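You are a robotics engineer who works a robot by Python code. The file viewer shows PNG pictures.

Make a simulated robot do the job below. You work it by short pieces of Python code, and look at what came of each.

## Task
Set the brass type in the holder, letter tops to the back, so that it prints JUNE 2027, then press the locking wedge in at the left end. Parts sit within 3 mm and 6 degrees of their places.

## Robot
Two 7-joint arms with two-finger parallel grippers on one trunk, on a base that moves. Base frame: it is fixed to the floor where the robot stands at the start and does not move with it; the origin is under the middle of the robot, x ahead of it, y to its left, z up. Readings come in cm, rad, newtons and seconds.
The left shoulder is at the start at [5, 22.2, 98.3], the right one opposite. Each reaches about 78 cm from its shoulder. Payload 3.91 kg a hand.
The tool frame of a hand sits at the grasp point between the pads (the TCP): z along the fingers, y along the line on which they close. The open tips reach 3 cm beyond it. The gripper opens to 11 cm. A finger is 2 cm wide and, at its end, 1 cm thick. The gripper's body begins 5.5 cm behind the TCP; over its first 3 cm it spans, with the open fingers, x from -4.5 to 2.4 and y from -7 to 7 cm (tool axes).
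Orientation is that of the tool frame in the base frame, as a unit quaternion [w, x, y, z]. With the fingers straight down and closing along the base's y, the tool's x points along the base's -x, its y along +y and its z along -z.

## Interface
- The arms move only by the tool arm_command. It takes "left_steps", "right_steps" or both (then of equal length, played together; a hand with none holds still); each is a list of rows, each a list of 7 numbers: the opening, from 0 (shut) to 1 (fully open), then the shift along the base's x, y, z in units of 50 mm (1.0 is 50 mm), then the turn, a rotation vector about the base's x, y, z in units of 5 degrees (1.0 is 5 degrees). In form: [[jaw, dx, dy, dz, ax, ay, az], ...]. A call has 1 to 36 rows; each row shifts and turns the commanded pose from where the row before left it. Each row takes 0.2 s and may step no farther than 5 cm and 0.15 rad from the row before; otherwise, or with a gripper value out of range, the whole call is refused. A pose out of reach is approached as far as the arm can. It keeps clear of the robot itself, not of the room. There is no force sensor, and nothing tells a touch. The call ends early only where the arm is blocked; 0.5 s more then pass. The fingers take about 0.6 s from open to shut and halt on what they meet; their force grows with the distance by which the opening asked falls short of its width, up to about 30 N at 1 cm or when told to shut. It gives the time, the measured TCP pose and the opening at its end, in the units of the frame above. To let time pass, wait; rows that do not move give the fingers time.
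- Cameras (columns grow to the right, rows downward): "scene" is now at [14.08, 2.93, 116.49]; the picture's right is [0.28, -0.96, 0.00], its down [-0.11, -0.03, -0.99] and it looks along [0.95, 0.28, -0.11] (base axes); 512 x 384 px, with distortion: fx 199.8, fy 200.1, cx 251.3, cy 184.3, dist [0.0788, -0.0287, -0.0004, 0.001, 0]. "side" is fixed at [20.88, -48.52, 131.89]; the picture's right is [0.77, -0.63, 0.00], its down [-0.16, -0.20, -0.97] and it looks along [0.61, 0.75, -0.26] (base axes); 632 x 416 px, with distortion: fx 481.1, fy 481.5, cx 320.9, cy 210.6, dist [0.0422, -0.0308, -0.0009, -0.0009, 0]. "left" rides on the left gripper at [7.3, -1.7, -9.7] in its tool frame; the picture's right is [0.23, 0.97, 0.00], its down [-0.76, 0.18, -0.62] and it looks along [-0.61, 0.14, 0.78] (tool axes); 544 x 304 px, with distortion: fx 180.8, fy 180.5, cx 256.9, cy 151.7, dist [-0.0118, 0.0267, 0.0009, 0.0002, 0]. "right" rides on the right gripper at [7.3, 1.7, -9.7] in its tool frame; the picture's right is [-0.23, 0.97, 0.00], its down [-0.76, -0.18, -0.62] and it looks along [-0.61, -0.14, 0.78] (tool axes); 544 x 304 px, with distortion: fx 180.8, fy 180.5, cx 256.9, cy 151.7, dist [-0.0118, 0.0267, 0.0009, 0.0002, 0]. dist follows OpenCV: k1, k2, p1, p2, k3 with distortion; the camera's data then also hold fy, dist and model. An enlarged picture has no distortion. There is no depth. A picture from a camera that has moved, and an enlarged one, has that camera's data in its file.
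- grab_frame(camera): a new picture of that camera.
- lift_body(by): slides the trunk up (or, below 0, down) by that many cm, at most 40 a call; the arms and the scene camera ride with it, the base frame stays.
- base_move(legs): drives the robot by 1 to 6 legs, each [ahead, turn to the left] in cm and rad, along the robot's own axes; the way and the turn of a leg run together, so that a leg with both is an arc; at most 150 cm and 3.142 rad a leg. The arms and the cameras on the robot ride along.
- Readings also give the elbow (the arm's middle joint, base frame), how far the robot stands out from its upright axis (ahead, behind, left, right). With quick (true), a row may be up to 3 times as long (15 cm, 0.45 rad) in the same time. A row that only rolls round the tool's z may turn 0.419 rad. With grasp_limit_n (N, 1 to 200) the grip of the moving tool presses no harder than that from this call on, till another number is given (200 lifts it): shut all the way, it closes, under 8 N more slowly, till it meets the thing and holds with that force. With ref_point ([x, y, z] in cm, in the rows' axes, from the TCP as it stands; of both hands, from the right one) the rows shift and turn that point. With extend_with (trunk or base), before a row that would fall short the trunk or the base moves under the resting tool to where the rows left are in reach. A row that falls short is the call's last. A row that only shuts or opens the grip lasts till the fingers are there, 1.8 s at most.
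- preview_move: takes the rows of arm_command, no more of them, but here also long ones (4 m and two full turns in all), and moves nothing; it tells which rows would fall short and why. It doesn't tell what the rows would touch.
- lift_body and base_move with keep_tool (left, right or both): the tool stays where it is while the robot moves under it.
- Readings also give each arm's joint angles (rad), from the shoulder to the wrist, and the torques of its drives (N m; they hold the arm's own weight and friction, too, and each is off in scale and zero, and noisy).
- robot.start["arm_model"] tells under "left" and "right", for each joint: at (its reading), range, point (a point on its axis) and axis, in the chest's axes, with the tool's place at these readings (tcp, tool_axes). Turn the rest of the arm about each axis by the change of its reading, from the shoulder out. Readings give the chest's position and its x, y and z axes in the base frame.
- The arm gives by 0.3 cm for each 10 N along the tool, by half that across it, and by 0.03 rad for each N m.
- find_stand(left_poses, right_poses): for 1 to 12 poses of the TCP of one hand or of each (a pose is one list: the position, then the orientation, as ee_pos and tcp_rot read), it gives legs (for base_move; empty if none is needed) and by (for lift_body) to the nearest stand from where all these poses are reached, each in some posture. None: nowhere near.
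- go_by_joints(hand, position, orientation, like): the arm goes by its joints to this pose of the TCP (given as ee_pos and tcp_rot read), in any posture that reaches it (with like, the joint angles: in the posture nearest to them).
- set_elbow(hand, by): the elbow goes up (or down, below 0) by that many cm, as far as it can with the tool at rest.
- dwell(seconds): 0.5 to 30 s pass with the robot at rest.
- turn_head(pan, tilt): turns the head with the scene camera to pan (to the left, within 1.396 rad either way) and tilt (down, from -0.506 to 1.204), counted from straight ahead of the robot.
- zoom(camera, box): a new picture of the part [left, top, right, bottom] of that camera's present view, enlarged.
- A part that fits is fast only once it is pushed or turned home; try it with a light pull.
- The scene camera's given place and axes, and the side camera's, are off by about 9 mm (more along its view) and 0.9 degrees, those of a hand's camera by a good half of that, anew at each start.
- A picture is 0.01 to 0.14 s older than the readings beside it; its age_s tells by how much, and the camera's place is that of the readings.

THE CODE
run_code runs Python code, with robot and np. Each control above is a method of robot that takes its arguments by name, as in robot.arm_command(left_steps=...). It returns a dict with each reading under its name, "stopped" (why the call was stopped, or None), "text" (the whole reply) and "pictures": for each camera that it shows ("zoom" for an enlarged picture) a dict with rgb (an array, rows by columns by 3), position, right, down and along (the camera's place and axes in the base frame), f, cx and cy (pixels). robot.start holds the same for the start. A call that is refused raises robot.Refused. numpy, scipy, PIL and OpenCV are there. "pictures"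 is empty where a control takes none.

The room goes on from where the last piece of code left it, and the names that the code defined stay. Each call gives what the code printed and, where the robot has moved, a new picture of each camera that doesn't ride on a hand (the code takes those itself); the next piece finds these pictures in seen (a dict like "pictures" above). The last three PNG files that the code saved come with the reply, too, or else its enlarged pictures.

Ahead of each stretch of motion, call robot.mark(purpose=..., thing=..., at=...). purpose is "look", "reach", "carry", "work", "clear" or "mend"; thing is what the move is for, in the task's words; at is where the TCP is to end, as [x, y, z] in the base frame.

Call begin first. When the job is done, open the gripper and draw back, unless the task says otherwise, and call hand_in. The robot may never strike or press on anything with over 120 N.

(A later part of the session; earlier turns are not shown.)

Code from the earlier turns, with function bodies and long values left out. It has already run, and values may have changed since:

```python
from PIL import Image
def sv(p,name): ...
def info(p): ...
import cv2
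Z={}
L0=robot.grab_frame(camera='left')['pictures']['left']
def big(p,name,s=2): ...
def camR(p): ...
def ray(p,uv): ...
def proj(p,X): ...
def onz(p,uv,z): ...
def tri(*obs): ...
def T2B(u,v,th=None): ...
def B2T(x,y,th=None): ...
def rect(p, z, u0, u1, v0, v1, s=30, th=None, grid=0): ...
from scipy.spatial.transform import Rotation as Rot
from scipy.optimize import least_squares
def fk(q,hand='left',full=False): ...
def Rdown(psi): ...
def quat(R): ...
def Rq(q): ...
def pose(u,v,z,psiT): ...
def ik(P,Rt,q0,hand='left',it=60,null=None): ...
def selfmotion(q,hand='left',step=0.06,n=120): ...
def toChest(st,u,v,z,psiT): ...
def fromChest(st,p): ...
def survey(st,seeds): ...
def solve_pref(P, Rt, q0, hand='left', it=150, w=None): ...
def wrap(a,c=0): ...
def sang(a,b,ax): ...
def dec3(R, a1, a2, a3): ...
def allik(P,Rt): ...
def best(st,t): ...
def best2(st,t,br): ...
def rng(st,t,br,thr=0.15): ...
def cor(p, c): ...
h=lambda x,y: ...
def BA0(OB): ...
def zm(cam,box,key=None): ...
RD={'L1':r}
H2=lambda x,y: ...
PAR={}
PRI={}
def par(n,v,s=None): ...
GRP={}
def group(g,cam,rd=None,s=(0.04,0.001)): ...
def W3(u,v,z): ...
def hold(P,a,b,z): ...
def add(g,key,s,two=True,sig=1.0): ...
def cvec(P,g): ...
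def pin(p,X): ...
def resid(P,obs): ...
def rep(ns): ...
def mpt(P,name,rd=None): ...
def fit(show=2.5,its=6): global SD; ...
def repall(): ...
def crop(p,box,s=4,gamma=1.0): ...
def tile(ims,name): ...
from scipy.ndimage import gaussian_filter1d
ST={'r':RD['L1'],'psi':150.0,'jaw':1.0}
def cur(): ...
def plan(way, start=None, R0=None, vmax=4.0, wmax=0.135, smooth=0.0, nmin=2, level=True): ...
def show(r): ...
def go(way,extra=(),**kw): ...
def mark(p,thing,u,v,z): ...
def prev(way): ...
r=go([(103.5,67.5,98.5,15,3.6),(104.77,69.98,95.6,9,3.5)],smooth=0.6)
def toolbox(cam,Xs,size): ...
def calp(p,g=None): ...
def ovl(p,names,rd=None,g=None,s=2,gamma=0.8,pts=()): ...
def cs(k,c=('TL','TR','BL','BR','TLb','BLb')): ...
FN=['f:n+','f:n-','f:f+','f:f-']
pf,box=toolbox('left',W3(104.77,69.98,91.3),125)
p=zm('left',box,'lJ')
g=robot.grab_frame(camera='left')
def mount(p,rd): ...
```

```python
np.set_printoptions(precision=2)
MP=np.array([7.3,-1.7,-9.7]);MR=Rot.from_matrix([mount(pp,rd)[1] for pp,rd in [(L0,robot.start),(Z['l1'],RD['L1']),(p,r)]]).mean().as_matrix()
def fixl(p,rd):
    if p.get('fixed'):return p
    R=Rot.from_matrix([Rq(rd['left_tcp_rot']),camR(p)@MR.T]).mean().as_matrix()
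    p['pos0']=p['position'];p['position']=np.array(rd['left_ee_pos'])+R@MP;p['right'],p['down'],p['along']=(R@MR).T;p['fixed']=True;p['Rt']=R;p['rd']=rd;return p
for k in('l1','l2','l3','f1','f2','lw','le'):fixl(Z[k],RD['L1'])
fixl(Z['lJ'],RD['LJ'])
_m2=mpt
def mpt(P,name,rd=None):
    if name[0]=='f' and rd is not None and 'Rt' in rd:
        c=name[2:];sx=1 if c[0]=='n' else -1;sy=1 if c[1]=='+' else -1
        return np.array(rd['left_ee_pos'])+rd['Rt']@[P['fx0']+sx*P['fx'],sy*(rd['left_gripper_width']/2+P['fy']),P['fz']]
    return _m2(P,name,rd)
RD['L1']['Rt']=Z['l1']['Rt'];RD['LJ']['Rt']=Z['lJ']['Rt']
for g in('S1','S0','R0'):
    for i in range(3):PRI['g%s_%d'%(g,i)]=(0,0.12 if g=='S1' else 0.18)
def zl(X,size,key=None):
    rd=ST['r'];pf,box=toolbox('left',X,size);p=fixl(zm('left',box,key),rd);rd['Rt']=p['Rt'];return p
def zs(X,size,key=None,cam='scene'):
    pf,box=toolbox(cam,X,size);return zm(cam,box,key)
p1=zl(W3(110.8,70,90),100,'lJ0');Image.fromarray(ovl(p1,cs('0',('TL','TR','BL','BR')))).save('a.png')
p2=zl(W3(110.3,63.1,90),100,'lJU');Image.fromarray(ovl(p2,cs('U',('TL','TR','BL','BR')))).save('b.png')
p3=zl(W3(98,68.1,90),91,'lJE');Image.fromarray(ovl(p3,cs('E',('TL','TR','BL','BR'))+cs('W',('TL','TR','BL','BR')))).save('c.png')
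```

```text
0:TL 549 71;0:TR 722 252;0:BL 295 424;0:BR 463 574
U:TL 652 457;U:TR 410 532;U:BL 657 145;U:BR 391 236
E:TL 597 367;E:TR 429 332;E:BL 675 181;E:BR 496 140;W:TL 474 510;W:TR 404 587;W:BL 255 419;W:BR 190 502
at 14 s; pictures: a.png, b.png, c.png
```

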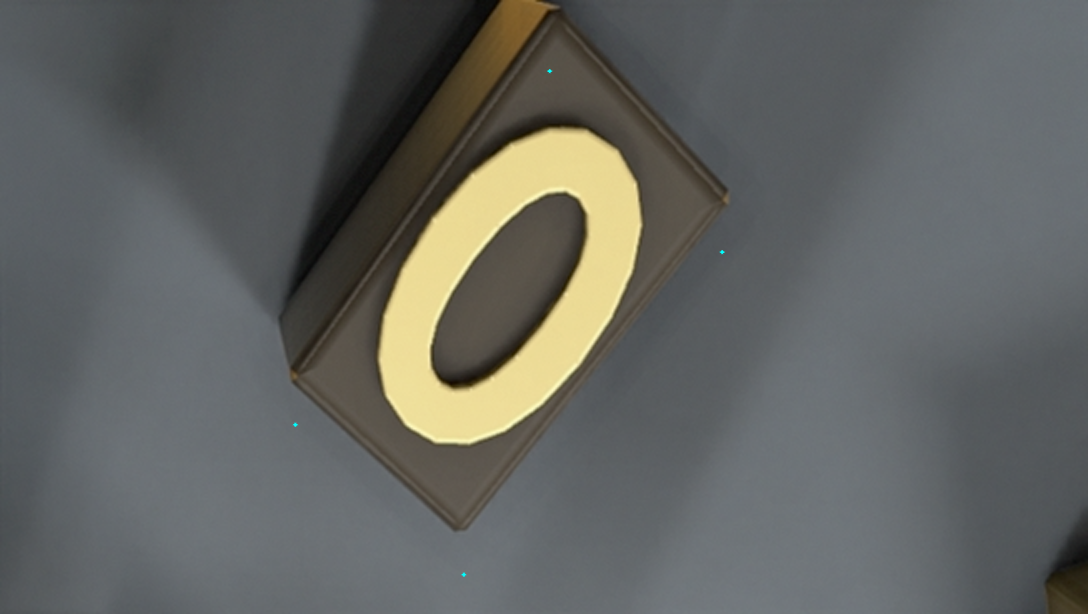

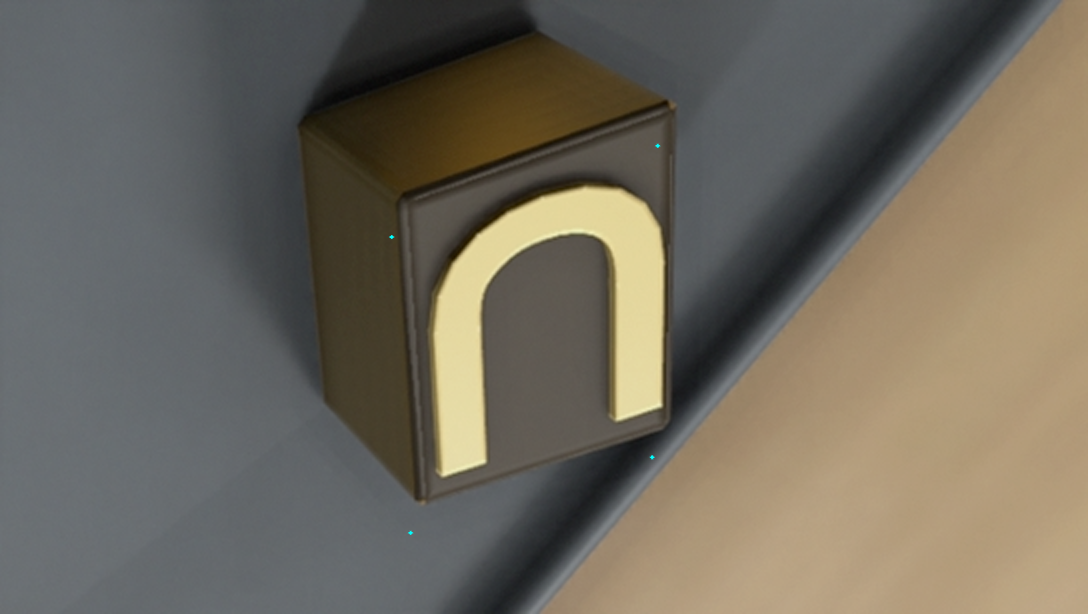

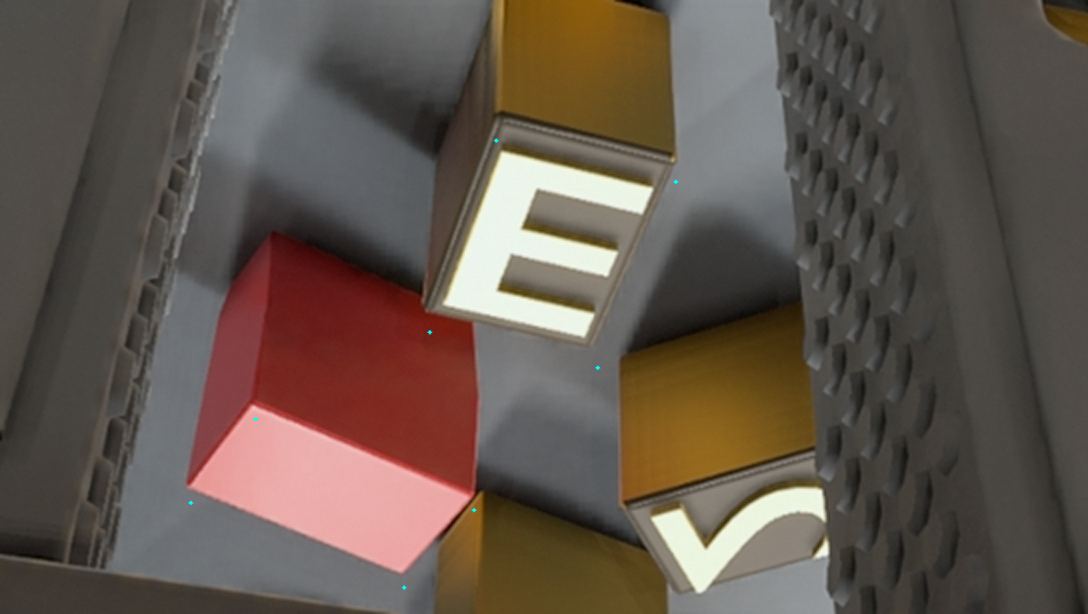

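```python
group('LJ','left',RD['LJ'],s=(0.03,0.001))
add('LJ','lJ','J:TL 634 234;J:TR 601 345;J:BL 393 178;J:BR 369 295;J:TLb 623 147;J:BLb 405 97;f:n+ 707 322;f:n- 299 236;f:f+ 646 499')
add('LJ','lJ0','0:TL 558 7;0:TR 730 198;0:BL 291 377;0:BR 459 533;0:BLb 278 319')
add('LJ','lJU','U:TL 670 427;U:TR 419 504;U:BL 677 102;U:BR 399 196;U:BLb 538 31;U:BRb 298 124;U:TRb 324 402')
add('LJ','lJE','E:TL 593 346;E:TR 421 310;E:BL 676 159;E:BR 497 112;W:TL 474 493;W:TR 402 574;W:BL 253 403;W:BR 187 485;2b:BL 622 505;2b:BLb 621 356',sig=1.2)
fit(its=8);repall()
for g in GRP:print(g,np.array([PAR['g%s_%d'%(g,i)]/PRI['g%s_%d'%(g,i)][1] for i in range(6)]))
print(cur()[0])
```

```text
rms 0.6995313117940072
  out c2 h:Lfl [-5.11 -2.01]
  out l2 2b:BR [3.1  1.61]
  out l3 E:BR [-1.04  2.4 ]
  out l3 E:BL [2.65 1.57]
  out lJ f:f+ [ 0.71 -2.43]
  out lJU U:BLb [2.53 0.46]
hu 82.11(0.05); hv 35.49(0.03); hth -0.21(0.10); hz 90.18(0.07); ha 9.38(0.02); hb 2.95(0.02); hb2 3.36(0.02); hc 1.39(0.01); he1 8.10(0.02); he2 8.10(0.02); hf 89.22(0.08); hch 0.12(0.01); tz 88.05(0.07)
sd 2.47(0.01); sz 90.59(0.06); bz 88.50(0.07); spz 90.29(0.07); wz 91.10(0.06); wd 2.41(0.02); fx 0.98(0.01); fy 0.07(0.01); fz 3.00(0.05); fx0 -0.02(0.03)
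Ju 104.85(0.04); Jv 69.91(0.03); Jt -81.36(0.38); Jw 1.33(0.02)
Uu 110.38(0.04); Uv 63.04(0.03); Ut -137.31(0.27); Uw 1.85(0.01)
Nu 83.06(0.07); Nv 71.38(0.10); Nt 11.95(1.71); Nw 1.76(0.06)
Eu 99.57(0.04); Ev 68.02(0.03); Et 184.56(0.43); Ew 1.67(0.02)
0u 110.92(0.04); 0v 69.90(0.04); 0t -16.11(0.26); 0w 1.54(0.01)
7u 78.02(0.07); 7v 71.65(0.10); 7t -72.73(1.42); 7w 1.46(0.06)
2au 101.72(0.04); 2av 62.84(0.03); 2at -79.94(0.83); 2aw 1.50(0.05)
2bu 96.76(0.04); 2bv 64.56(0.03); 2bt -45.67(0.62); 2bw 1.53(0.04)
spu 93.09(0.04); spv 65.45(0.04); spt -97.11(0.56); spw 1.13(0.02)
Wu 96.09(0.04); Wv 68.93(0.04); Wt -100.67(0.49); Ww 1.40(0.02)
Yu 89.68(0.04); Yv 65.32(0.04); Yt -93.36(0.47); Yw 1.84(0.02)
Lu 84.67(0.05); Lv 65.43(0.06); Lt -90.02(1.05); Lw 1.51(0.05)
scene [ 0.02 -0.17 -0.66] [-0.91 -0.12  0.12] [0.14 0.13 0.13] [0.08 0.1  0.09]
side [-0.33  0.17  0.62] [ 0.23 -0.26 -0.15] [0.18 0.15 0.22] [0.06 0.08 0.08]
left [ 0.37 -0.11  0.08] [-0.4   0.51  0.01] [0.03 0.05 0.06] [0.11 0.09 0.06]
right [ 0.03  0.03 -0.03] [-0.02  0.07 -0.06] [0.32 0.31 0.45] [0.25 0.26 0.26]
S0 [-0.18  0.07  0.4  -0.29  0.24 -0.41]
S1 [ 0.12 -0.1  -0.35  0.03 -0.13  0.22]
L1 [ 0.01  0.79 -0.46 -0.08  0.22  0.48]
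D [-0.  0.  0.  0. -0. -0.]
R0 [ 0.04  0.05 -0.02 -0.01  0.05 -0.04]
LJ [-0.18 -0.36  0.81 -0.26 -0.09 -0.12]
[104.83  70.02  95.77   9.11]
at 14 s; pictures: none, as the robot has not moved
```

```python
r=go([(104.85,69.91,92.82,8.64,3.5)],vmax=1.5)
def grip(lim=12):
    r=robot.arm_command(left_steps=[[0,0,0,0,0,0,0]],grasp_limit_n=lim);ST.update(r=r,jaw=0.0);show(r);return r
e=cur()[0]-[104.85,69.91,92.82,8.64]
if np.abs(e[:3]).max()<0.25:
    r=grip()
p=zl(W3(104.85,69.91,90.3),91,'gJ');Image.fromarray(ovl(p,cs('J')+FN)).save('a.png');RD['gJ']=ST['r']
```

```text
t 15.2 stopped None | tcp [104.92  70.01  92.62   8.54] tilt [-0.26  0.19] w 3.53 | q [-0.02  1.83  0.12  1.22  1.78 -1.75 -2.79] el [ 76.77  73.61 106.18] chest z 98.3
   err [ 0.07  0.1  -0.2  -0.1 ] rows 3
t 16.2 stopped None | tcp [104.92  70.01  92.62   8.54] tilt [-0.26  0.19] w 2.49 | q [-0.02  1.83  0.12  1.22  1.78 -1.75 -2.79] el [ 76.77  73.61 106.18] chest z 98.3
J:TL 687 290;J:TR 633 455;J:BL 299 211;J:BR 266 385;J:TLb 671 131;J:BLb 325 56;f:n+ 691 162;f:n- 294 78;f:f+ 616 400;f:f- 248 329
at 16 s; pictures: scene, side, a.png
```

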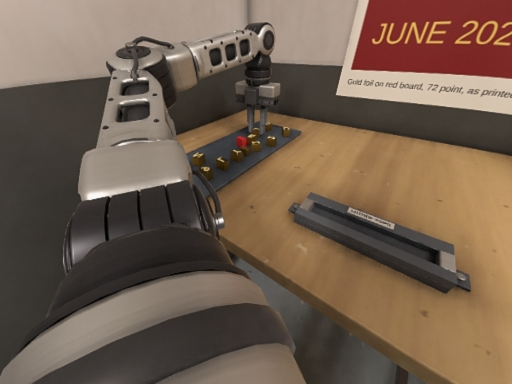

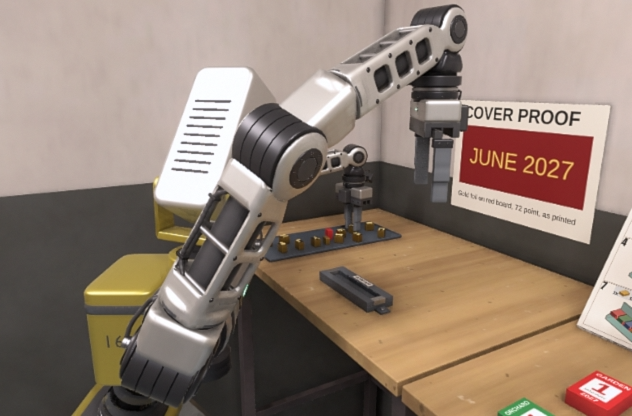

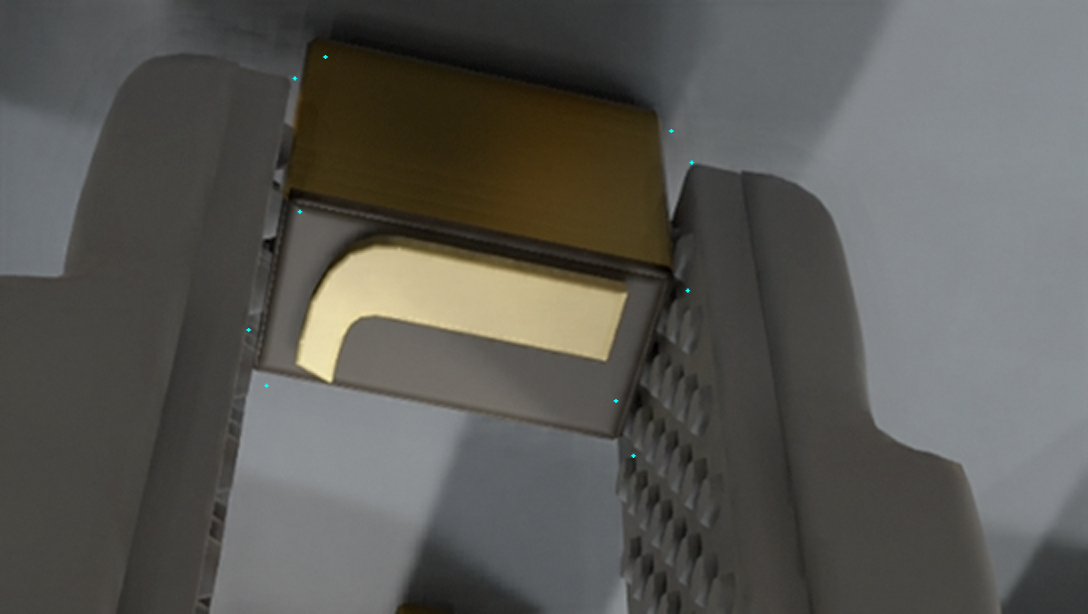

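```python
np.set_printoptions(precision=3)
for k in('l1','lJ','gJ'):print(k,np.array(Z[k]['pos0'])-Z[k]['position'])
def fkread(r):
    P,R=fk(np.array(r['left_joint angles']));Rc=np.array(r['chest axes']).T
    return np.array(r['chest position'])+Rc@P-np.array(r['left_ee_pos'])
for k in RD:print(k,fkread(RD[k]))
def inhand(p,clicks,w,d=None,hgt=None,x0=None,two=True):
    # pose of a held block in the tool frame: x (toward camera), y, z of its top, and small turns
    d=d or PAR['sd'];hgt=hgt or PAR['sz']-PAR['bz'];q=calp(p);Rt=p['Rt'];T=np.array(p['rd']['left_ee_pos'])
    ob=[(it.split()[0],np.array(H2(*map(float,it.split()[1:])))) for it in clicks.split(';') if it.strip()]
    def pt(x,c):
        v=np.array([w/2*(1 if c[1]=='L' else -1),d/2*(1 if c[0]=='T' else -1),hgt if c.endswith('b') else 0])
        return T+Rt@(x[:3]+Rot.from_rotvec(x[3:]).apply(v))
    f=lambda x:np.r_[np.concatenate([(pin(q,pt(x,c))-uv)/0.8 for c,uv in ob]),x[3]/0.01,x[4]/0.02,x[5]/0.01]
    s=least_squares(f,np.array([0,0,2.2,0,0,0.]));sd=np.sqrt(np.diag(np.linalg.inv(s.jac.T@s.jac)))
    print('in hand',s.x[:3],'turn',np.degrees(s.x[3:]),'sd',sd[:3],'res',np.round(s.fun[:-3],1));return s.x
xJ=inhand(Z['gJ'],'TL 672 270;TR 617 439;BL 289 191;BR 255 369;TLb 657 111;BLb 310 38',PAR['Jw'])
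T=np.array(ST['r']['left_ee_pos']);print('expected',Z['gJ']['Rt'].T@(W3(PAR['Ju'],PAR['Jv'],PAR['sz'])-T))
```

```text
l1 [0.197 0.054 0.124]
lJ [0.062 0.035 0.017]
gJ [-0.001 -0.026  0.074]
L1 [0.171 0.023 0.076]
LJ [ 0.019  0.005 -0.204]
gJ [ 0.001 -0.064 -0.068]
in hand [-0.031 -0.002  2.136] turn [0.324 0.382 0.177] sd [0.023 0.006 0.037] res [ 1.   0.8  1.4 -1.7 -1.4  1.  -1.  -1.4 -0.6  1.1  0.6  0.3]
expected [-0.08   0.096  2.025]
at 16 s; pictures: none, as the robot has not moved
```

```python
np.set_printoptions(precision=2)
def fixl(p,rd):
    if p.get('fixed'):return p
    R=Rot.from_matrix([Rq(rd['left_tcp_rot']),camR(p)@MR.T]).mean().as_matrix()
    T=0.55*np.array(rd['left_ee_pos'])+0.45*(np.array(p['position'])-R@MP)
    p['pos0']=p['position'];p['position']=T+R@MP;p['right'],p['down'],p['along']=(R@MR).T;p['fixed']=True;p['Rt']=R
    p['rd']=dict(rd,left_ee_pos=T,Rt=R);return p
def zl(X,size,key=None):
    pf,box=toolbox('left',X,size);return fixl(zm('left',box,key),ST['r'])
mark('carry','type J into the holder',82.08,28.2,93.45)
c=cur()[0]
r=go([(c[0],c[1],97.6,c[3],0),(82.6,29.6,97.3,88,0),(82.08,28.55,94.95,89.8,0)],smooth=0.35)
HN=['h:Rbi','h:Rfi','h:Rbo','h:Rfo','h:FR','h:BR','h:lBR','h:lTR','h:lBL','h:lTL','h:Rfl','h:Rff','h:Lbi','h:Lfi','h:Lbo','h:Lfo','h:BL','h:FL']
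p=zl(W3(82.1,28.5,90.5),170,'pJ');Image.fromarray(ovl(p,HN+FN,rd=p['rd'],gamma=0.65)).save('a.png')
p2=zs(W3(82.1,28.8,91.5),100,'sJ');Image.fromarray(ovl(p2,HN+FN,rd=p['rd'],g='S1',gamma=0.7)).save('b.png')
```

```text
t 19.9 stopped None | tcp [82.21 28.41 95.02 89.67] tilt [0.24 0.1 ] w 2.49 | q [-0.52  2.54  0.91  2.03  2.34 -1.33 -0.02] el [ 80.57  56.56 119.71] chest z 98.29
   err [ 0.13 -0.14  0.07 -0.13] rows 16
h:Rbi 582 381;h:Rfi 391 343;h:Rbo 561 452;h:Rfo 379 417;h:FR 273 397;h:BR 685 475;h:lBR 719 36;h:lTR 819 61;h:Rfl 574 340;h:Rff 407 305;f:n+ 633 326;f:n- 420 281;f:f+ 592 453;f:f- 396 415
h:Rbi 548 392;h:Rfi 550 556;h:Rbo 681 443;h:Rfo 693 616;h:FR 701 726;h:BR 673 335;h:lBR 87 190;h:lTR 99 133;h:Rfl 496 442;h:Rff 495 592;f:n+ 425 211;f:n- 417 353;f:f+ 626 285;f:f- 633 439
at 20 s; pictures: scene, side, a.png, b.png
```

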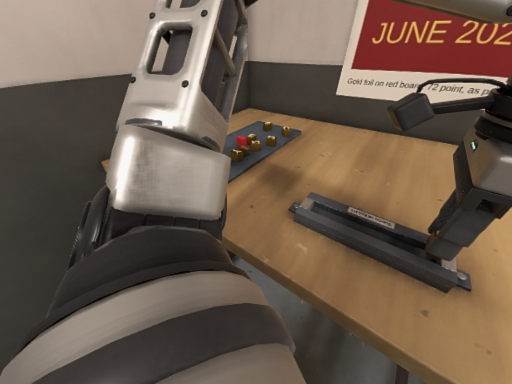

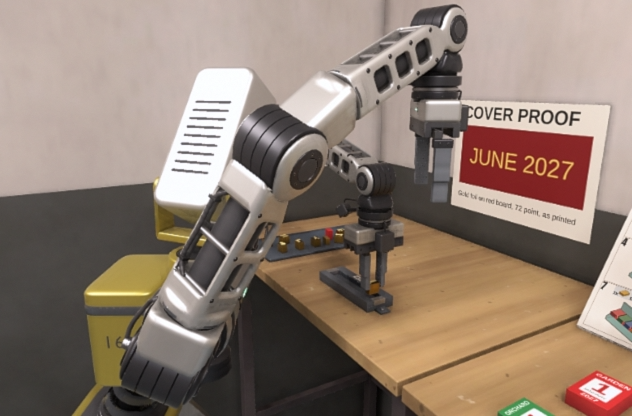

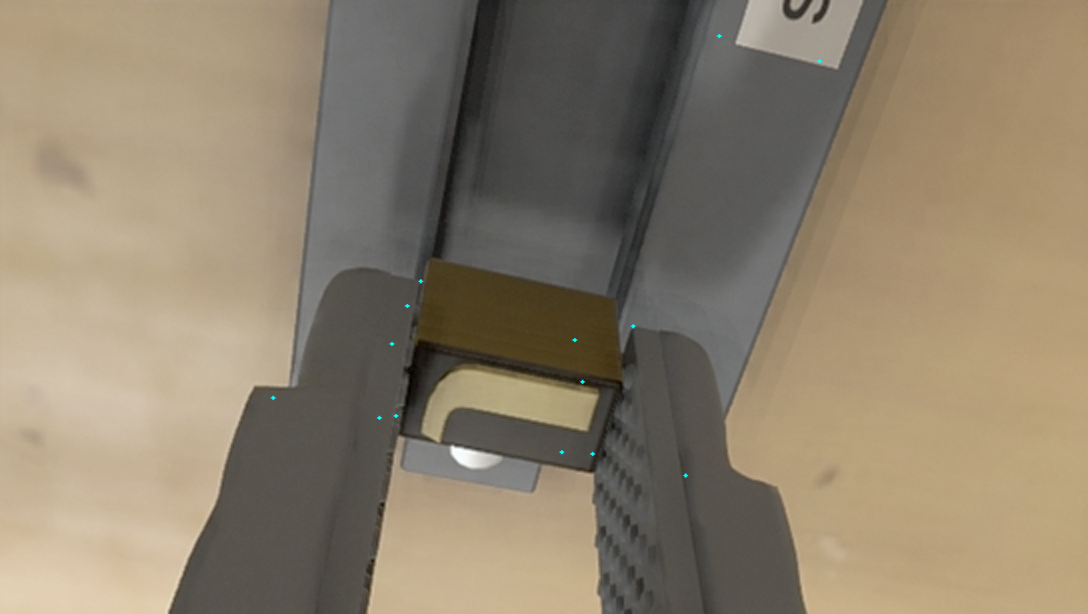

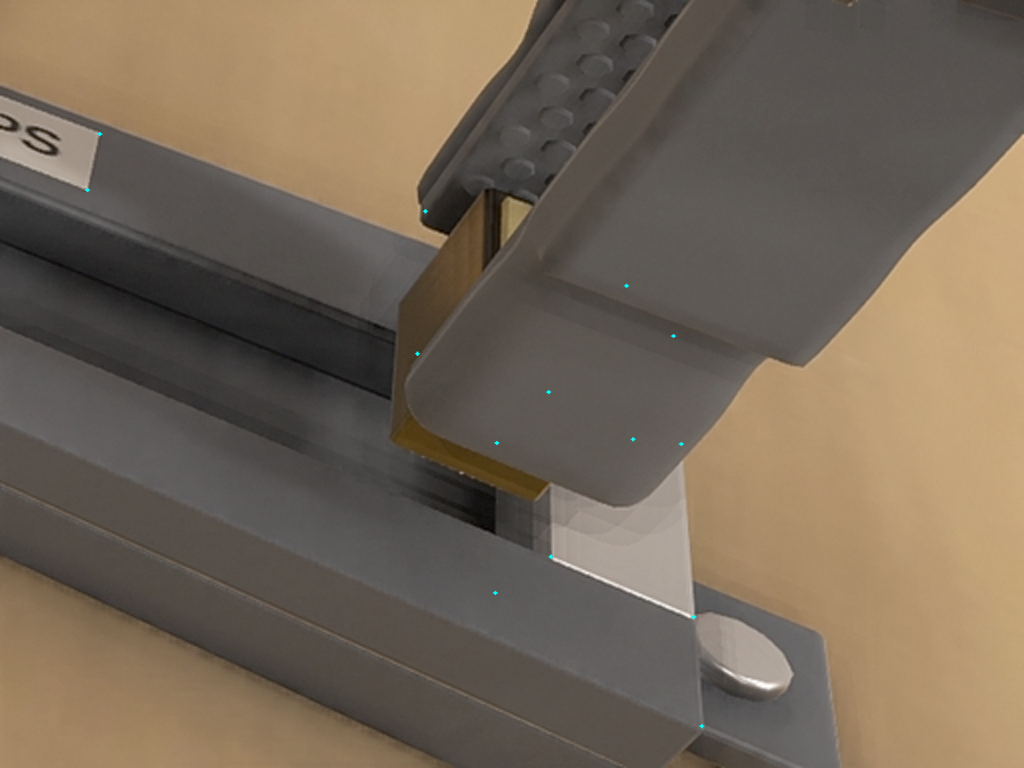

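```python
RD['pJ']=Z['pJ']['rd']
p3=zl(W3(82.1,33,90.2),200,'pJ2');Image.fromarray(ovl(p3,HN,rd=p3['rd'],gamma=0.65)).save('a.png')
p4=zl(W3(82.1,30.3,90.2),110,'pJ3');Image.fromarray(ovl(p4,HN,rd=p3['rd'],gamma=0.55)).save('b.png')
im=rect(calp(p4),PAR['hz'],78,87,28,33,100,grid=0.5);im=(255*(im/255.)**0.6).astype(np.uint8)
Image.fromarray(im).save('c.png')
```

```text
h:lBR 622 377;h:lTR 708 399;h:Rff 357 607
h:Rfi 269 571;h:lBR 775 95;h:lTR 930 134;h:Rfl 552 565;h:Rff 293 512
at 20 s; pictures: a.png, b.png, c.png
```

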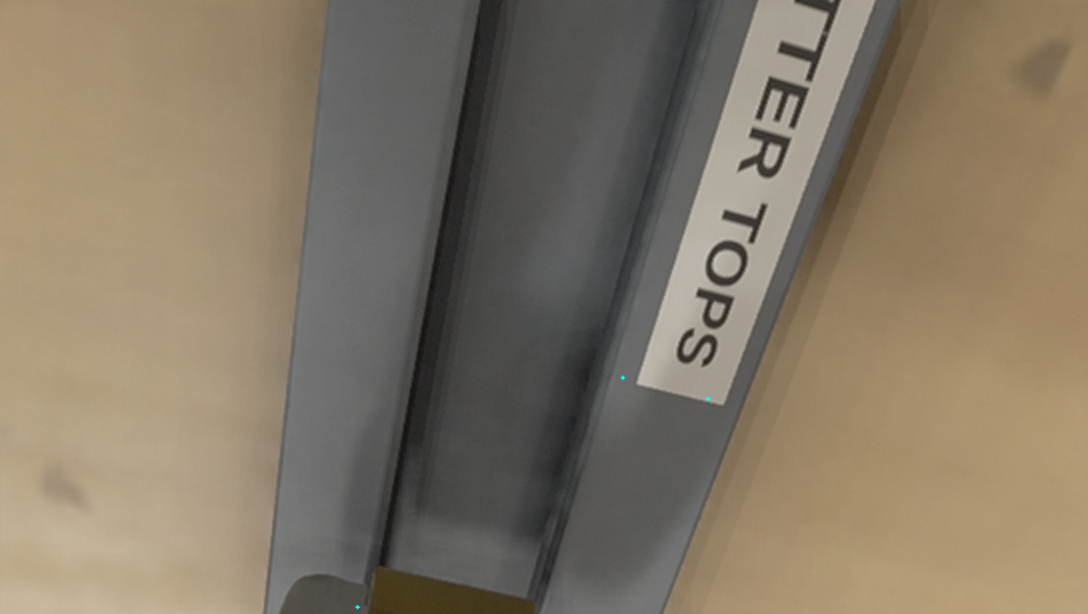

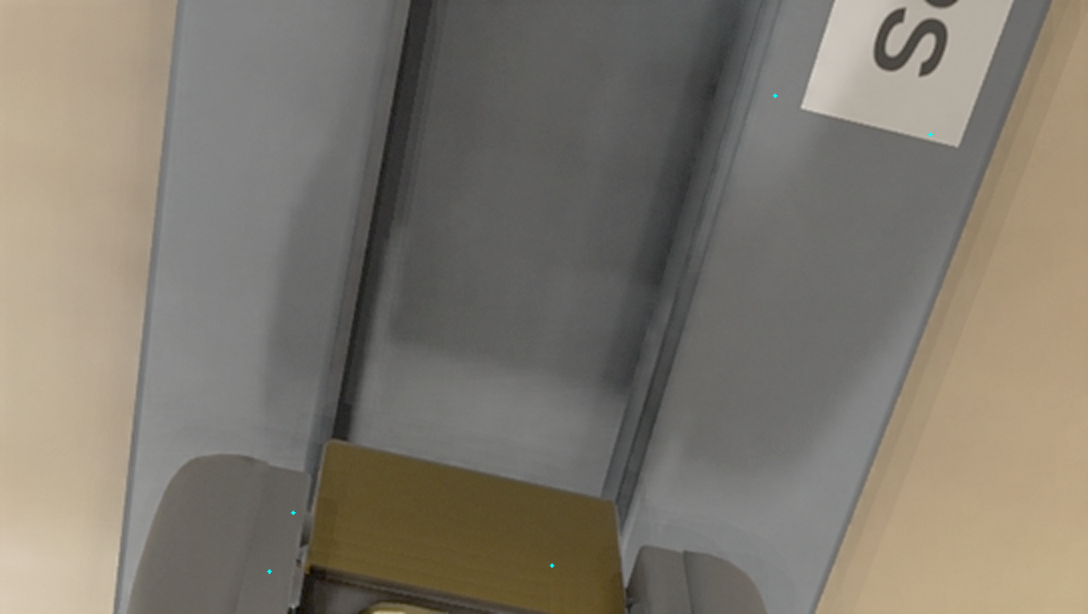

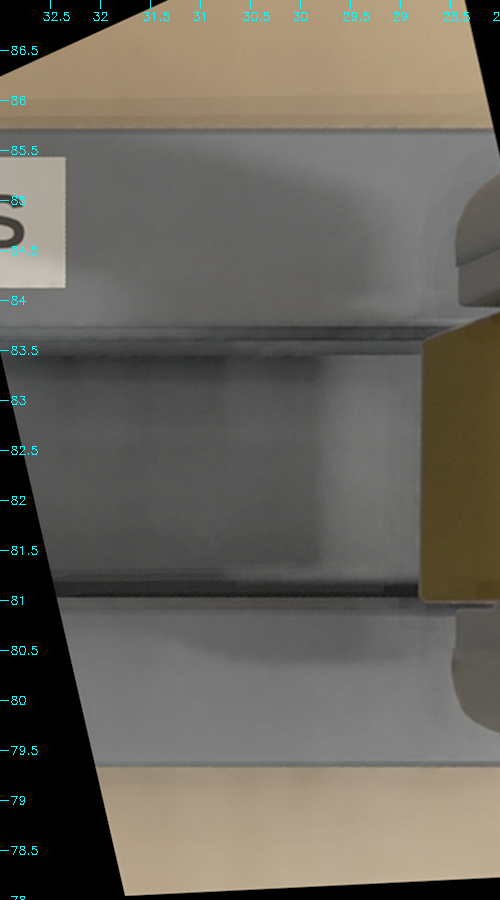

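```python
def slotmeas(p,v0,v1,pr=True):
    q=calp(p);s=100;im=rect(q,PAR['hz'],77.5,87.5,v0,v1,s).astype(float)
    c=gaussian_filter1d(im[...,0]-im[...,2],3,axis=1);ok=im.sum(2)>0
    lum=gaussian_filter1d(im.mean(2),3,axis=1);out=[]
    for (ua,ub,sg) in((78.6,79.9,1),(85.0,86.3,-1)):
        r0,r1=int((87.5-ub)*s),int((87.5-ua)*s);pts=[]
        for j in range(5,im.shape[1]-5,5):
            if not ok[r0:r1,j].all():continue
            g=gaussian_filter1d(lum[:,j],1.5,order=1)[r0:r1]*sg;k=int(np.argmax(g))
            if 2<k<len(g)-3 and g[k]>1.0:
                w=np.clip(g[k-2:k+3],0,None);kk=k+(w@np.arange(-2,3))/w.sum()
                pts.append((v1-(j+.5)/s,87.5-(r0+kk+.5)/s))
        pts=np.array(pts);m=np.ones(len(pts),bool)
        m=np.abs(pts[:,1]-np.median(pts[:,1]))<0.1
        for it in range(3):
            co=np.polyfit(pts[m,0],pts[m,1],1);e=pts[:,1]-np.polyval(co,pts[:,0]);m=np.abs(e)<max(0.015,2.5*e[m].std())
        out.append(co)
        if pr:print('  edge u %.3f slope %.2f deg, n %d/%d'%(np.polyval(co,(v0+v1)/2),np.degrees(co[0]),m.sum(),len(m)))
    return out
for k,a,b in(('pJ3',28.6,32),('pJ2',29,35)):
    f_,b_=slotmeas(Z[k],a,b);print(k,'width',np.polyval(b_-f_,28.4),'mid',np.polyval(b_+f_,28.4)/2)
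print('label right end, model v',PAR['hv']+PAR['lv0'],'lv',PAR['lv0'],PAR['lv1'],PAR['lu0'],PAR['lu1'])
q=calp(Z['pJ3'])
for uv in((801,109),(958,147)):print(B2T(*onz(q,H2(*uv),PAR['hz']+.02)[:2]))
xJ=inhand(Z['pJ'],'TL 624 383;TR 593 472;BL 417 341;BR 399 434;TLb 614 298;BLb 429 258',1.36,2.50)
def heldpos(p,x):
    X=np.array(p['rd']['left_ee_pos'])+p['Rt']@x[:3];return np.r_[B2T(*X[:2]),X[2]]
print('held top centre',heldpos(Z['pJ'],xJ),'tcp',B2T(*Z['pJ']['rd']['left_ee_pos'][:2]),Z['pJ']['rd']['left_ee_pos'][2])
qs=calp(Z['sJ'],'S1');ql=calp(Z['pJ'])
X,e=tri((qs,H2(392,438)),(ql,H2(429,258)));print('front-left-bottom',B2T(*X[:2]),X[2],e)
X,e=tri((qs,H2(401,305)),(ql,H2(614,298)));print('back-left-bottom',B2T(*X[:2]),X[2],e)
X,e=tri((qs,H2(489,189)),(ql,H2(624,383)));print('back-left-top',B2T(*X[:2]),X[2],e)
```

```text
edge u 79.326 slope -0.01 deg, n 64/64
  edge u 85.718 slope -0.05 deg, n 66/66
pJ3 width 6.3927004832394445 mid 82.52288161956834
  edge u 79.322 slope -0.01 deg, n 118/118
  edge u 85.708 slope -0.13 deg, n 77/106
pJ2 width 6.393423744019637 mid 82.51951595856008
label right end, model v 32.402580131501644 lv -3.085986919057045 2.898010766470886 1.7990225386244814 3.0759897269800023
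[84.13 32.34]
[85.42 32.35]
in hand [-0.13  0.02  2.32] turn [0.29 0.72 0.2 ] sd [0.04 0.01 0.07] res [-0.4 -0.1  0.5 -0.2 -0.3 -0.3 -0.3  0.2  0.2  0.2  0.3  0.3]
held top centre [82.24 28.3  92.74] tcp [82.22 28.42] 95.05134519695099
front-left-bottom [80.99 29.06] 90.68013904465514 [0.02, 0.02]
back-left-bottom [83.49 29.02] 90.61885398659538 [0.03, 0.03]
back-left-top [83.5  28.99] 92.7308151803674 [0.03, 0.03]
at 20 s; pictures: none, as the robot has not moved
```

```python
def rel(steps,jaw=None,limit=None):
    c0=cur()[0];rows=[]
    for s_ in steps:
        j=ST['jaw'] if len(s_)<5 else s_[4]/11
        rows.append([float(j),*map(float,np.r_[T2B(s_[0],s_[1]),s_[2]]/5),0,0,float(s_[3]/5) if len(s_)>3 else 0.0]);ST['jaw']=j
    a=dict(left_steps=rows)
    if limit:a['grasp_limit_n']=limit
    r=robot.arm_command(**a);ST['r']=r;show(r);print('   moved',cur()[0]-c0,'asked',np.sum([s_[:3] for s_ in steps],0));return r
r=rel([(0.06,0.03,-0.25),(0,0,-0.4),(0,0,-0.4),(0,0,-0.3),(0,-0.15,-0.05),(0,-0.15,0)])
p=zl(W3(82.1,29.5,90.5),150,'qJ');Image.fromarray(ovl(p,HN,rd=p['rd'],gamma=0.6)).save('a.png')
p2=zs(W3(82.1,28.8,90.5),86,'tJ');Image.fromarray(ovl(p2,HN,rd=p['rd'],g='S1',gamma=0.7)).save('b.png')
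f_,b_=slotmeas(p,29.5,33)
```

```text
t 21.4 stopped None | tcp [82.05 28.17 93.49 89.67] tilt [0.24 0.1 ] w 2.49 | q [-0.69  2.47  1.07  2.05  2.21 -1.4   0.09] el [ 83.1   56.67 116.46] chest z 98.3
   moved [-0.15 -0.24 -1.53  0.  ] asked [ 0.06 -0.27 -1.4 ]
h:Rbi 581 487;h:Rfi 347 442;h:Rbo 555 571;h:Rfo 331 531;h:FR 201 507;h:BR 706 599;h:lBR 757 66;h:lTR 882 97;h:Rfl 571 434;h:Rff 366 393
h:Rbi 612 329;h:Rfi 615 522;h:Rbo 767 390;h:Rfo 782 592;h:FR 791 720;h:BR 758 263;h:lBR 73 93;h:lTR 87 27;h:Rfl 552 388;h:Rff 550 564
  edge u 79.165 slope -0.02 deg, n 44/44
  edge u 85.503 slope -0.03 deg, n 68/68
at 21 s; pictures: scene, side, a.png, b.png
```

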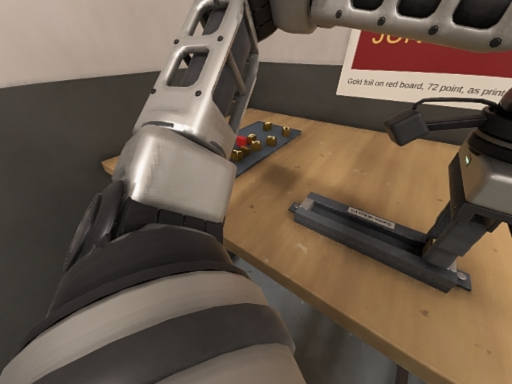

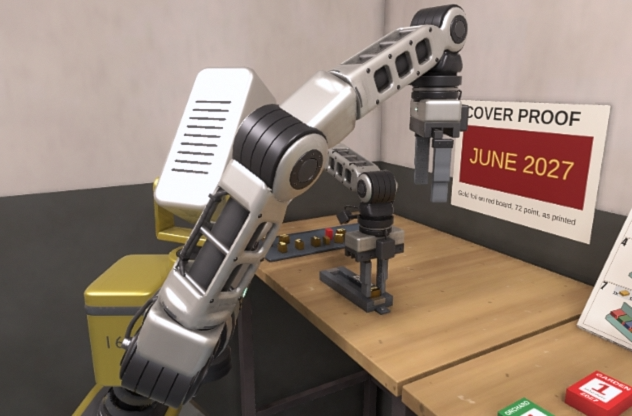

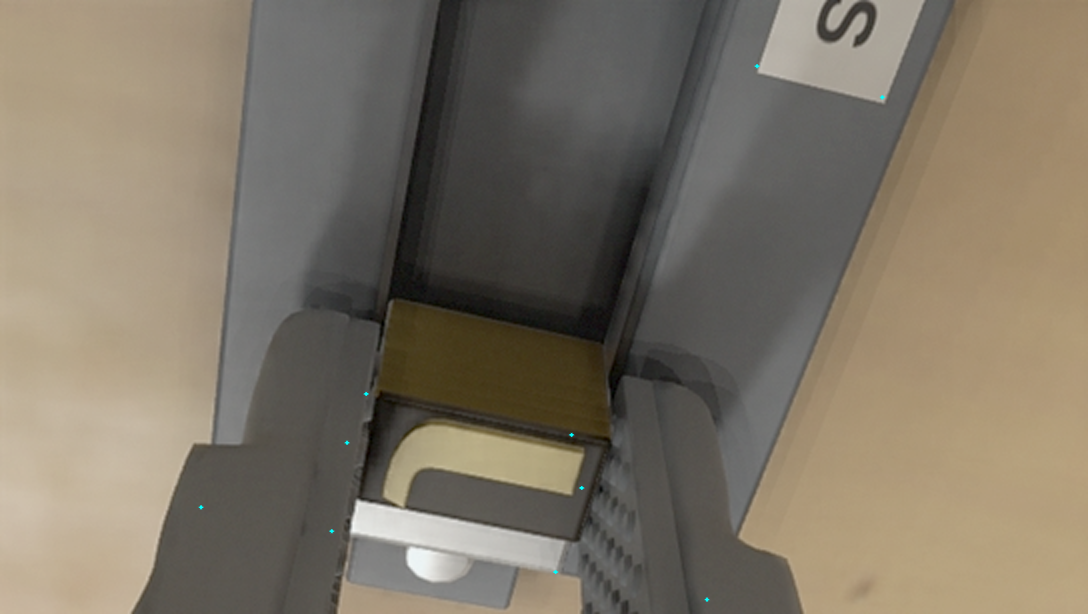

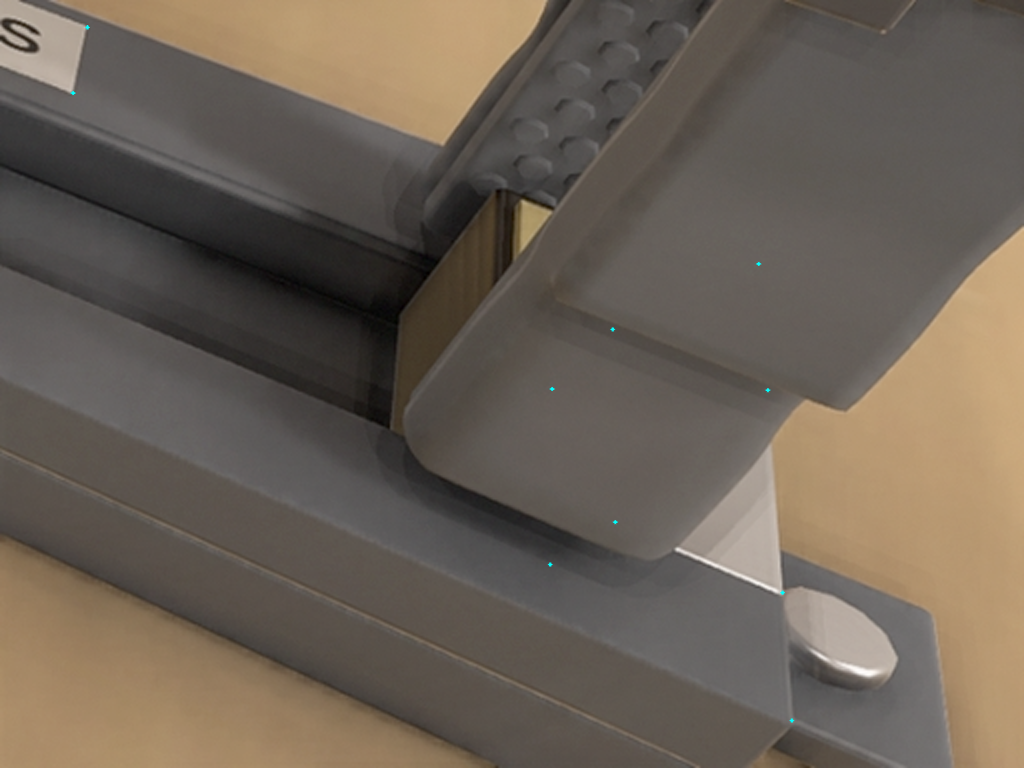

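```python
def onu(p,uv,u):
    o,d=ray(p,uv);ou=B2T(o[0],o[1])[0];du=B2T(d[0],d[1])[0];X=o+d*(u-ou)/du;return np.r_[B2T(*X[:2]),X[2]]
qs=calp(Z['tJ'],'S1')
print('back-left-bottom',onu(qs,H2(400,318),83.33),'back-left-top',onu(qs,H2(499,189),83.33))
print('wall',onu(calp(Z['c3'],'S1'),H2(526,301),83.37),onu(calp(Z['c3'],'S1'),H2(565,254),83.37))
ql=calp(Z['qJ'])
for a,b in(((400,318),(603,343)),((499,189),(611,441))):
    X,e=tri((qs,H2(*a)),(ql,H2(*b)));print(B2T(*X[:2]),X[2],e)
print('label',B2T(*onz(ql,H2(758,73),90.2)[:2]))
for k in('lJ','gJ','pJ','qJ'):
    p=Z[k];T=np.array(p['pos0'])-p['Rt']@MP;print(k,'cam-derived tcp',B2T(*T[:2]),T[2])
```

```text
back-left-bottom [83.33 28.9  89.36] back-left-top [83.33 28.88 91.49]
wall [83.37 27.5  89.21] [83.37 27.5  90.06]
[83.39 28.87] 89.32812358307572 [0.02, 0.02]
[83.35 28.85] 91.48471162858725 [0.02, 0.02]
label [83.93 32.33]
lJ cam-derived tcp [104.88  70.06] 95.7867361076875
gJ cam-derived tcp [104.92  69.98] 92.69353092345861
pJ cam-derived tcp [82.23 28.43] 95.0896559932244
qJ cam-derived tcp [82.25 28.12] 93.59888034214575
at 21 s; pictures: none, as the robot has not moved
```

```python
CMD=np.array([82.11,28.18,93.60,89.75]);LOG=[]
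def send(K,jaws,limit=None,quiet=False):
    global CMD
    K=np.vstack([CMD,np.array(K)[:,:4]]);rows=[]
    for a,b,j in zip(K[:-1],K[1:],jaws):
        rows.append([float(np.clip(j/11,0,1)),*map(float,np.r_[T2B(*(b-a)[:2]),b[2]-a[2]]/5),0.0,0.0,float((b[3]-a[3])/5)])
    a=dict(left_steps=rows)
    if limit:a['grasp_limit_n']=limit
    r=robot.arm_command(**a);ST.update(r=r,psi=K[-1,3],jaw=rows[-1][0]);CMD=K[-1].copy();show(r)
    e=cur()[0]-CMD;LOG.append((CMD.copy(),e,cur()[1]));print('   cmd',CMD,'read-cmd',e,'rows',len(rows))
    if r['stopped'] or 'short' in r['text']:print(r['text'])
    return r
def go(way,limit=None,**kw):
    rows,K=plan(way,start=np.r_[CMD,ST['jaw']*11],R0=None,**kw)
    return send(K[1:,:4],K[1:,4],limit)
def rel(steps,limit=None):
    K=[];J=[];c=CMD.copy();j=ST['jaw']*11
    for s_ in steps:
        s_=list(s_);c=c+np.r_[s_[:3],s_[3] if len(s_)>3 else 0];j=s_[4] if len(s_)>4 else j;K.append(c);J.append(j)
    return send(K,J,limit)
def grip(lim=12):return rel([(0,0,0,0,0)],lim)
def fixl(p,rd):
    if p.get('fixed'):return p
    R=Rot.from_matrix([Rq(rd['left_tcp_rot']),camR(p)@MR.T,Rdown(CMD[3]-9)]).mean().as_matrix()
    T=W3(*CMD[:3])
    p['pos0']=p['position'];p['position']=T+R@MP;p['right'],p['down'],p['along']=(R@MR).T;p['fixed']=True;p['Rt']=R
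    p['rd']=dict(rd,left_ee_pos=T,Rt=R);return p
def graspof(k,off,psi,z):
    o=T2B(0,off,np.radians(psi-90));return np.array([PAR[k+'u']+o[0],PAR[k+'v']+o[1],z,psi])
r=rel([(0,0,-0.15)])
mark('clear','type J',82.11,28.18,97)
r=rel([(0,0,0,0,3.5)])
G=graspof('U',0.14,PAR['Ut']+450,92.8);print(G)
mark('reach','type U',*G[:3])
way=[(CMD[0],CMD[1],97.0,CMD[3],3.5),(G[0]-0.6,G[1]-0.8,97.0,G[3]-4,3.5),(G[0],G[1],95.0,G[3],3.5)]
try:r=go(way,smooth=0.3,wmax=0.22)
except robot.Refused as ex:print('refused',ex)
```

```text
t 21.9 stopped None | tcp [82.08 28.14 93.5  89.67] tilt [0.15 0.17] w 2.49 | q [-0.69  2.47  1.06  2.05  2.21 -1.39  0.09] el [ 83.1   56.67 116.46] chest z 98.3
   cmd [82.11 28.18 93.45 89.75] read-cmd [-0.03 -0.04  0.05 -0.08] rows 1
t 22.4 stopped None | tcp [82.08 28.15 93.5  89.92] tilt [0.07 0.09] w 3.49 | q [-0.69  2.47  1.06  2.05  2.21 -1.39  0.09] el [ 83.1   56.67 116.46] chest z 98.3
   cmd [82.11 28.18 93.45 89.75] read-cmd [-0.03 -0.03  0.05  0.17] rows 1
[110.48  62.94  92.8  312.69]
refused row 3 steps farther than a row can; nothing moved
at 22 s; pictures: scene, side
```

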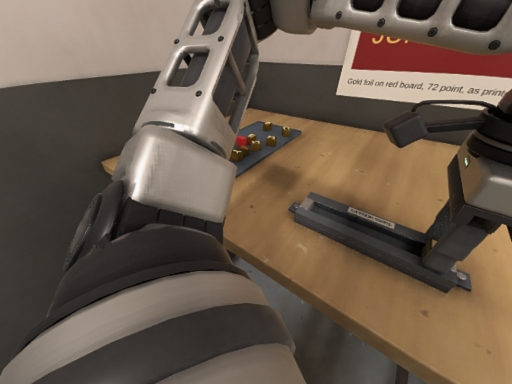

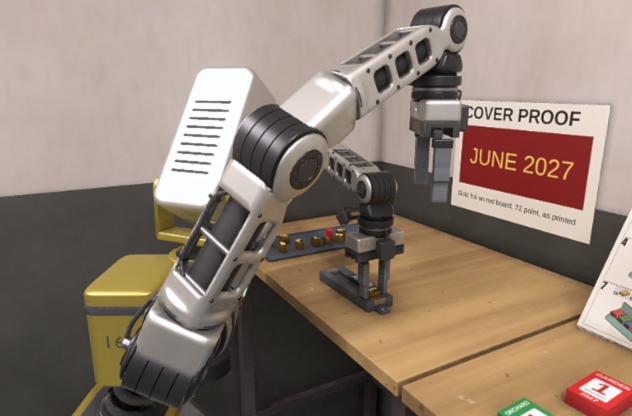

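```python
def plan(way,start,R0=None,vmax=4.2,vz=2.4,wmax=0.145,smooth=0.0,nmin=2):
    P=np.vstack([start,way]).astype(float);D_=np.diff(P,axis=0)
    seg=np.maximum(np.sqrt((D_[:,0]**2+D_[:,1]**2)/vmax**2+(D_[:,2]/vz)**2),np.abs(np.radians(D_[:,3]))/wmax)+1e-6
    s=np.r_[0,np.cumsum(seg)];N=2000;ss=np.linspace(0,s[-1],N)
    Q=np.array([np.interp(ss,s,P[:,i]) for i in range(5)]).T
    if smooth>0:
        sg=smooth/s[-1]*N;k=min(int(4*sg)+1,N-2)
        Qe=np.vstack([2*Q[0]-Q[k:0:-1],Q,2*Q[-1]-Q[-2:-k-2:-1]]);Q=gaussian_filter1d(Qe,sg,axis=0)[k:k+N]
    n=max(nmin,int(np.ceil(s[-1]+(1.6 if s[-1]>2 else 1))))
    ramp=np.minimum(1,np.minimum(np.arange(n)+0.9,n-np.arange(n)-0.3)/2.0);tt=np.r_[0,np.cumsum(ramp)]/ramp.sum()
    return None,np.array([np.interp(tt*(N-1),np.arange(N),Q[:,i]) for i in range(5)]).T
K=plan(way,np.r_[CMD,3.5],smooth=0.35)[1];print(K[:5],K[-5:],len(K))
r=go(way,smooth=0.35)
p=zl(W3(110.4,63,91),110,'aU');Image.fromarray(ovl(p,cs('U')+FN,rd=p['rd'],gamma=0.7)).save('a.png')
p2=zs(W3(82.1,28.8,90.5),86,'uJ');Image.fromarray(ovl(p2,HN,rd=p['rd'],g='S1',gamma=0.7)).save('b.png')
```

```text
[[ 82.11  28.18  93.45  89.75   3.5 ]
 [ 82.11  28.18  94.5   89.75   3.5 ]
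 [ 82.2   28.29  96.5   90.47   3.5 ]
 [ 83.    29.27  97.    96.8    3.5 ]
 [ 84.02  30.52  97.   104.85   3.5 ]] [[107.52  59.26  97.   290.11   3.5 ]
 [108.54  60.51  97.   298.17   3.5 ]
 [109.55  61.74  96.91 306.08   3.5 ]
 [110.24  62.62  95.76 311.09   3.5 ]
 [110.48  62.94  95.   312.69   3.5 ]] 32
t 29.1 stopped None | tcp [110.46  62.86  94.83 313.05] tilt [ 0.11 -0.04] w 3.49 | q [-0.53  2.17  0.26  0.96  2.18 -1.59  2.48] el [ 81.86  65.57 112.19] chest z 98.31
   cmd [110.48  62.94  95.   312.69] read-cmd [-0.02 -0.08 -0.17  0.36] rows 31
U:TL 647 203;U:TR 592 382;U:BL 363 140;U:BR 327 327;U:TLb 636 102;U:BLb 379 43;f:n+ 731 279;f:n- 278 183;f:f+ 664 474;f:f- 245 393
h:Rbi 609 325;h:Rfi 612 514;h:Rbo 762 384;h:Rfo 776 584;h:FR 786 709;h:BR 753 260;h:lBR 78 92;h:lTR 93 27;h:Rfl 550 383;h:Rff 548 556
at 29 s; pictures: scene, side, a.png, b.png
```

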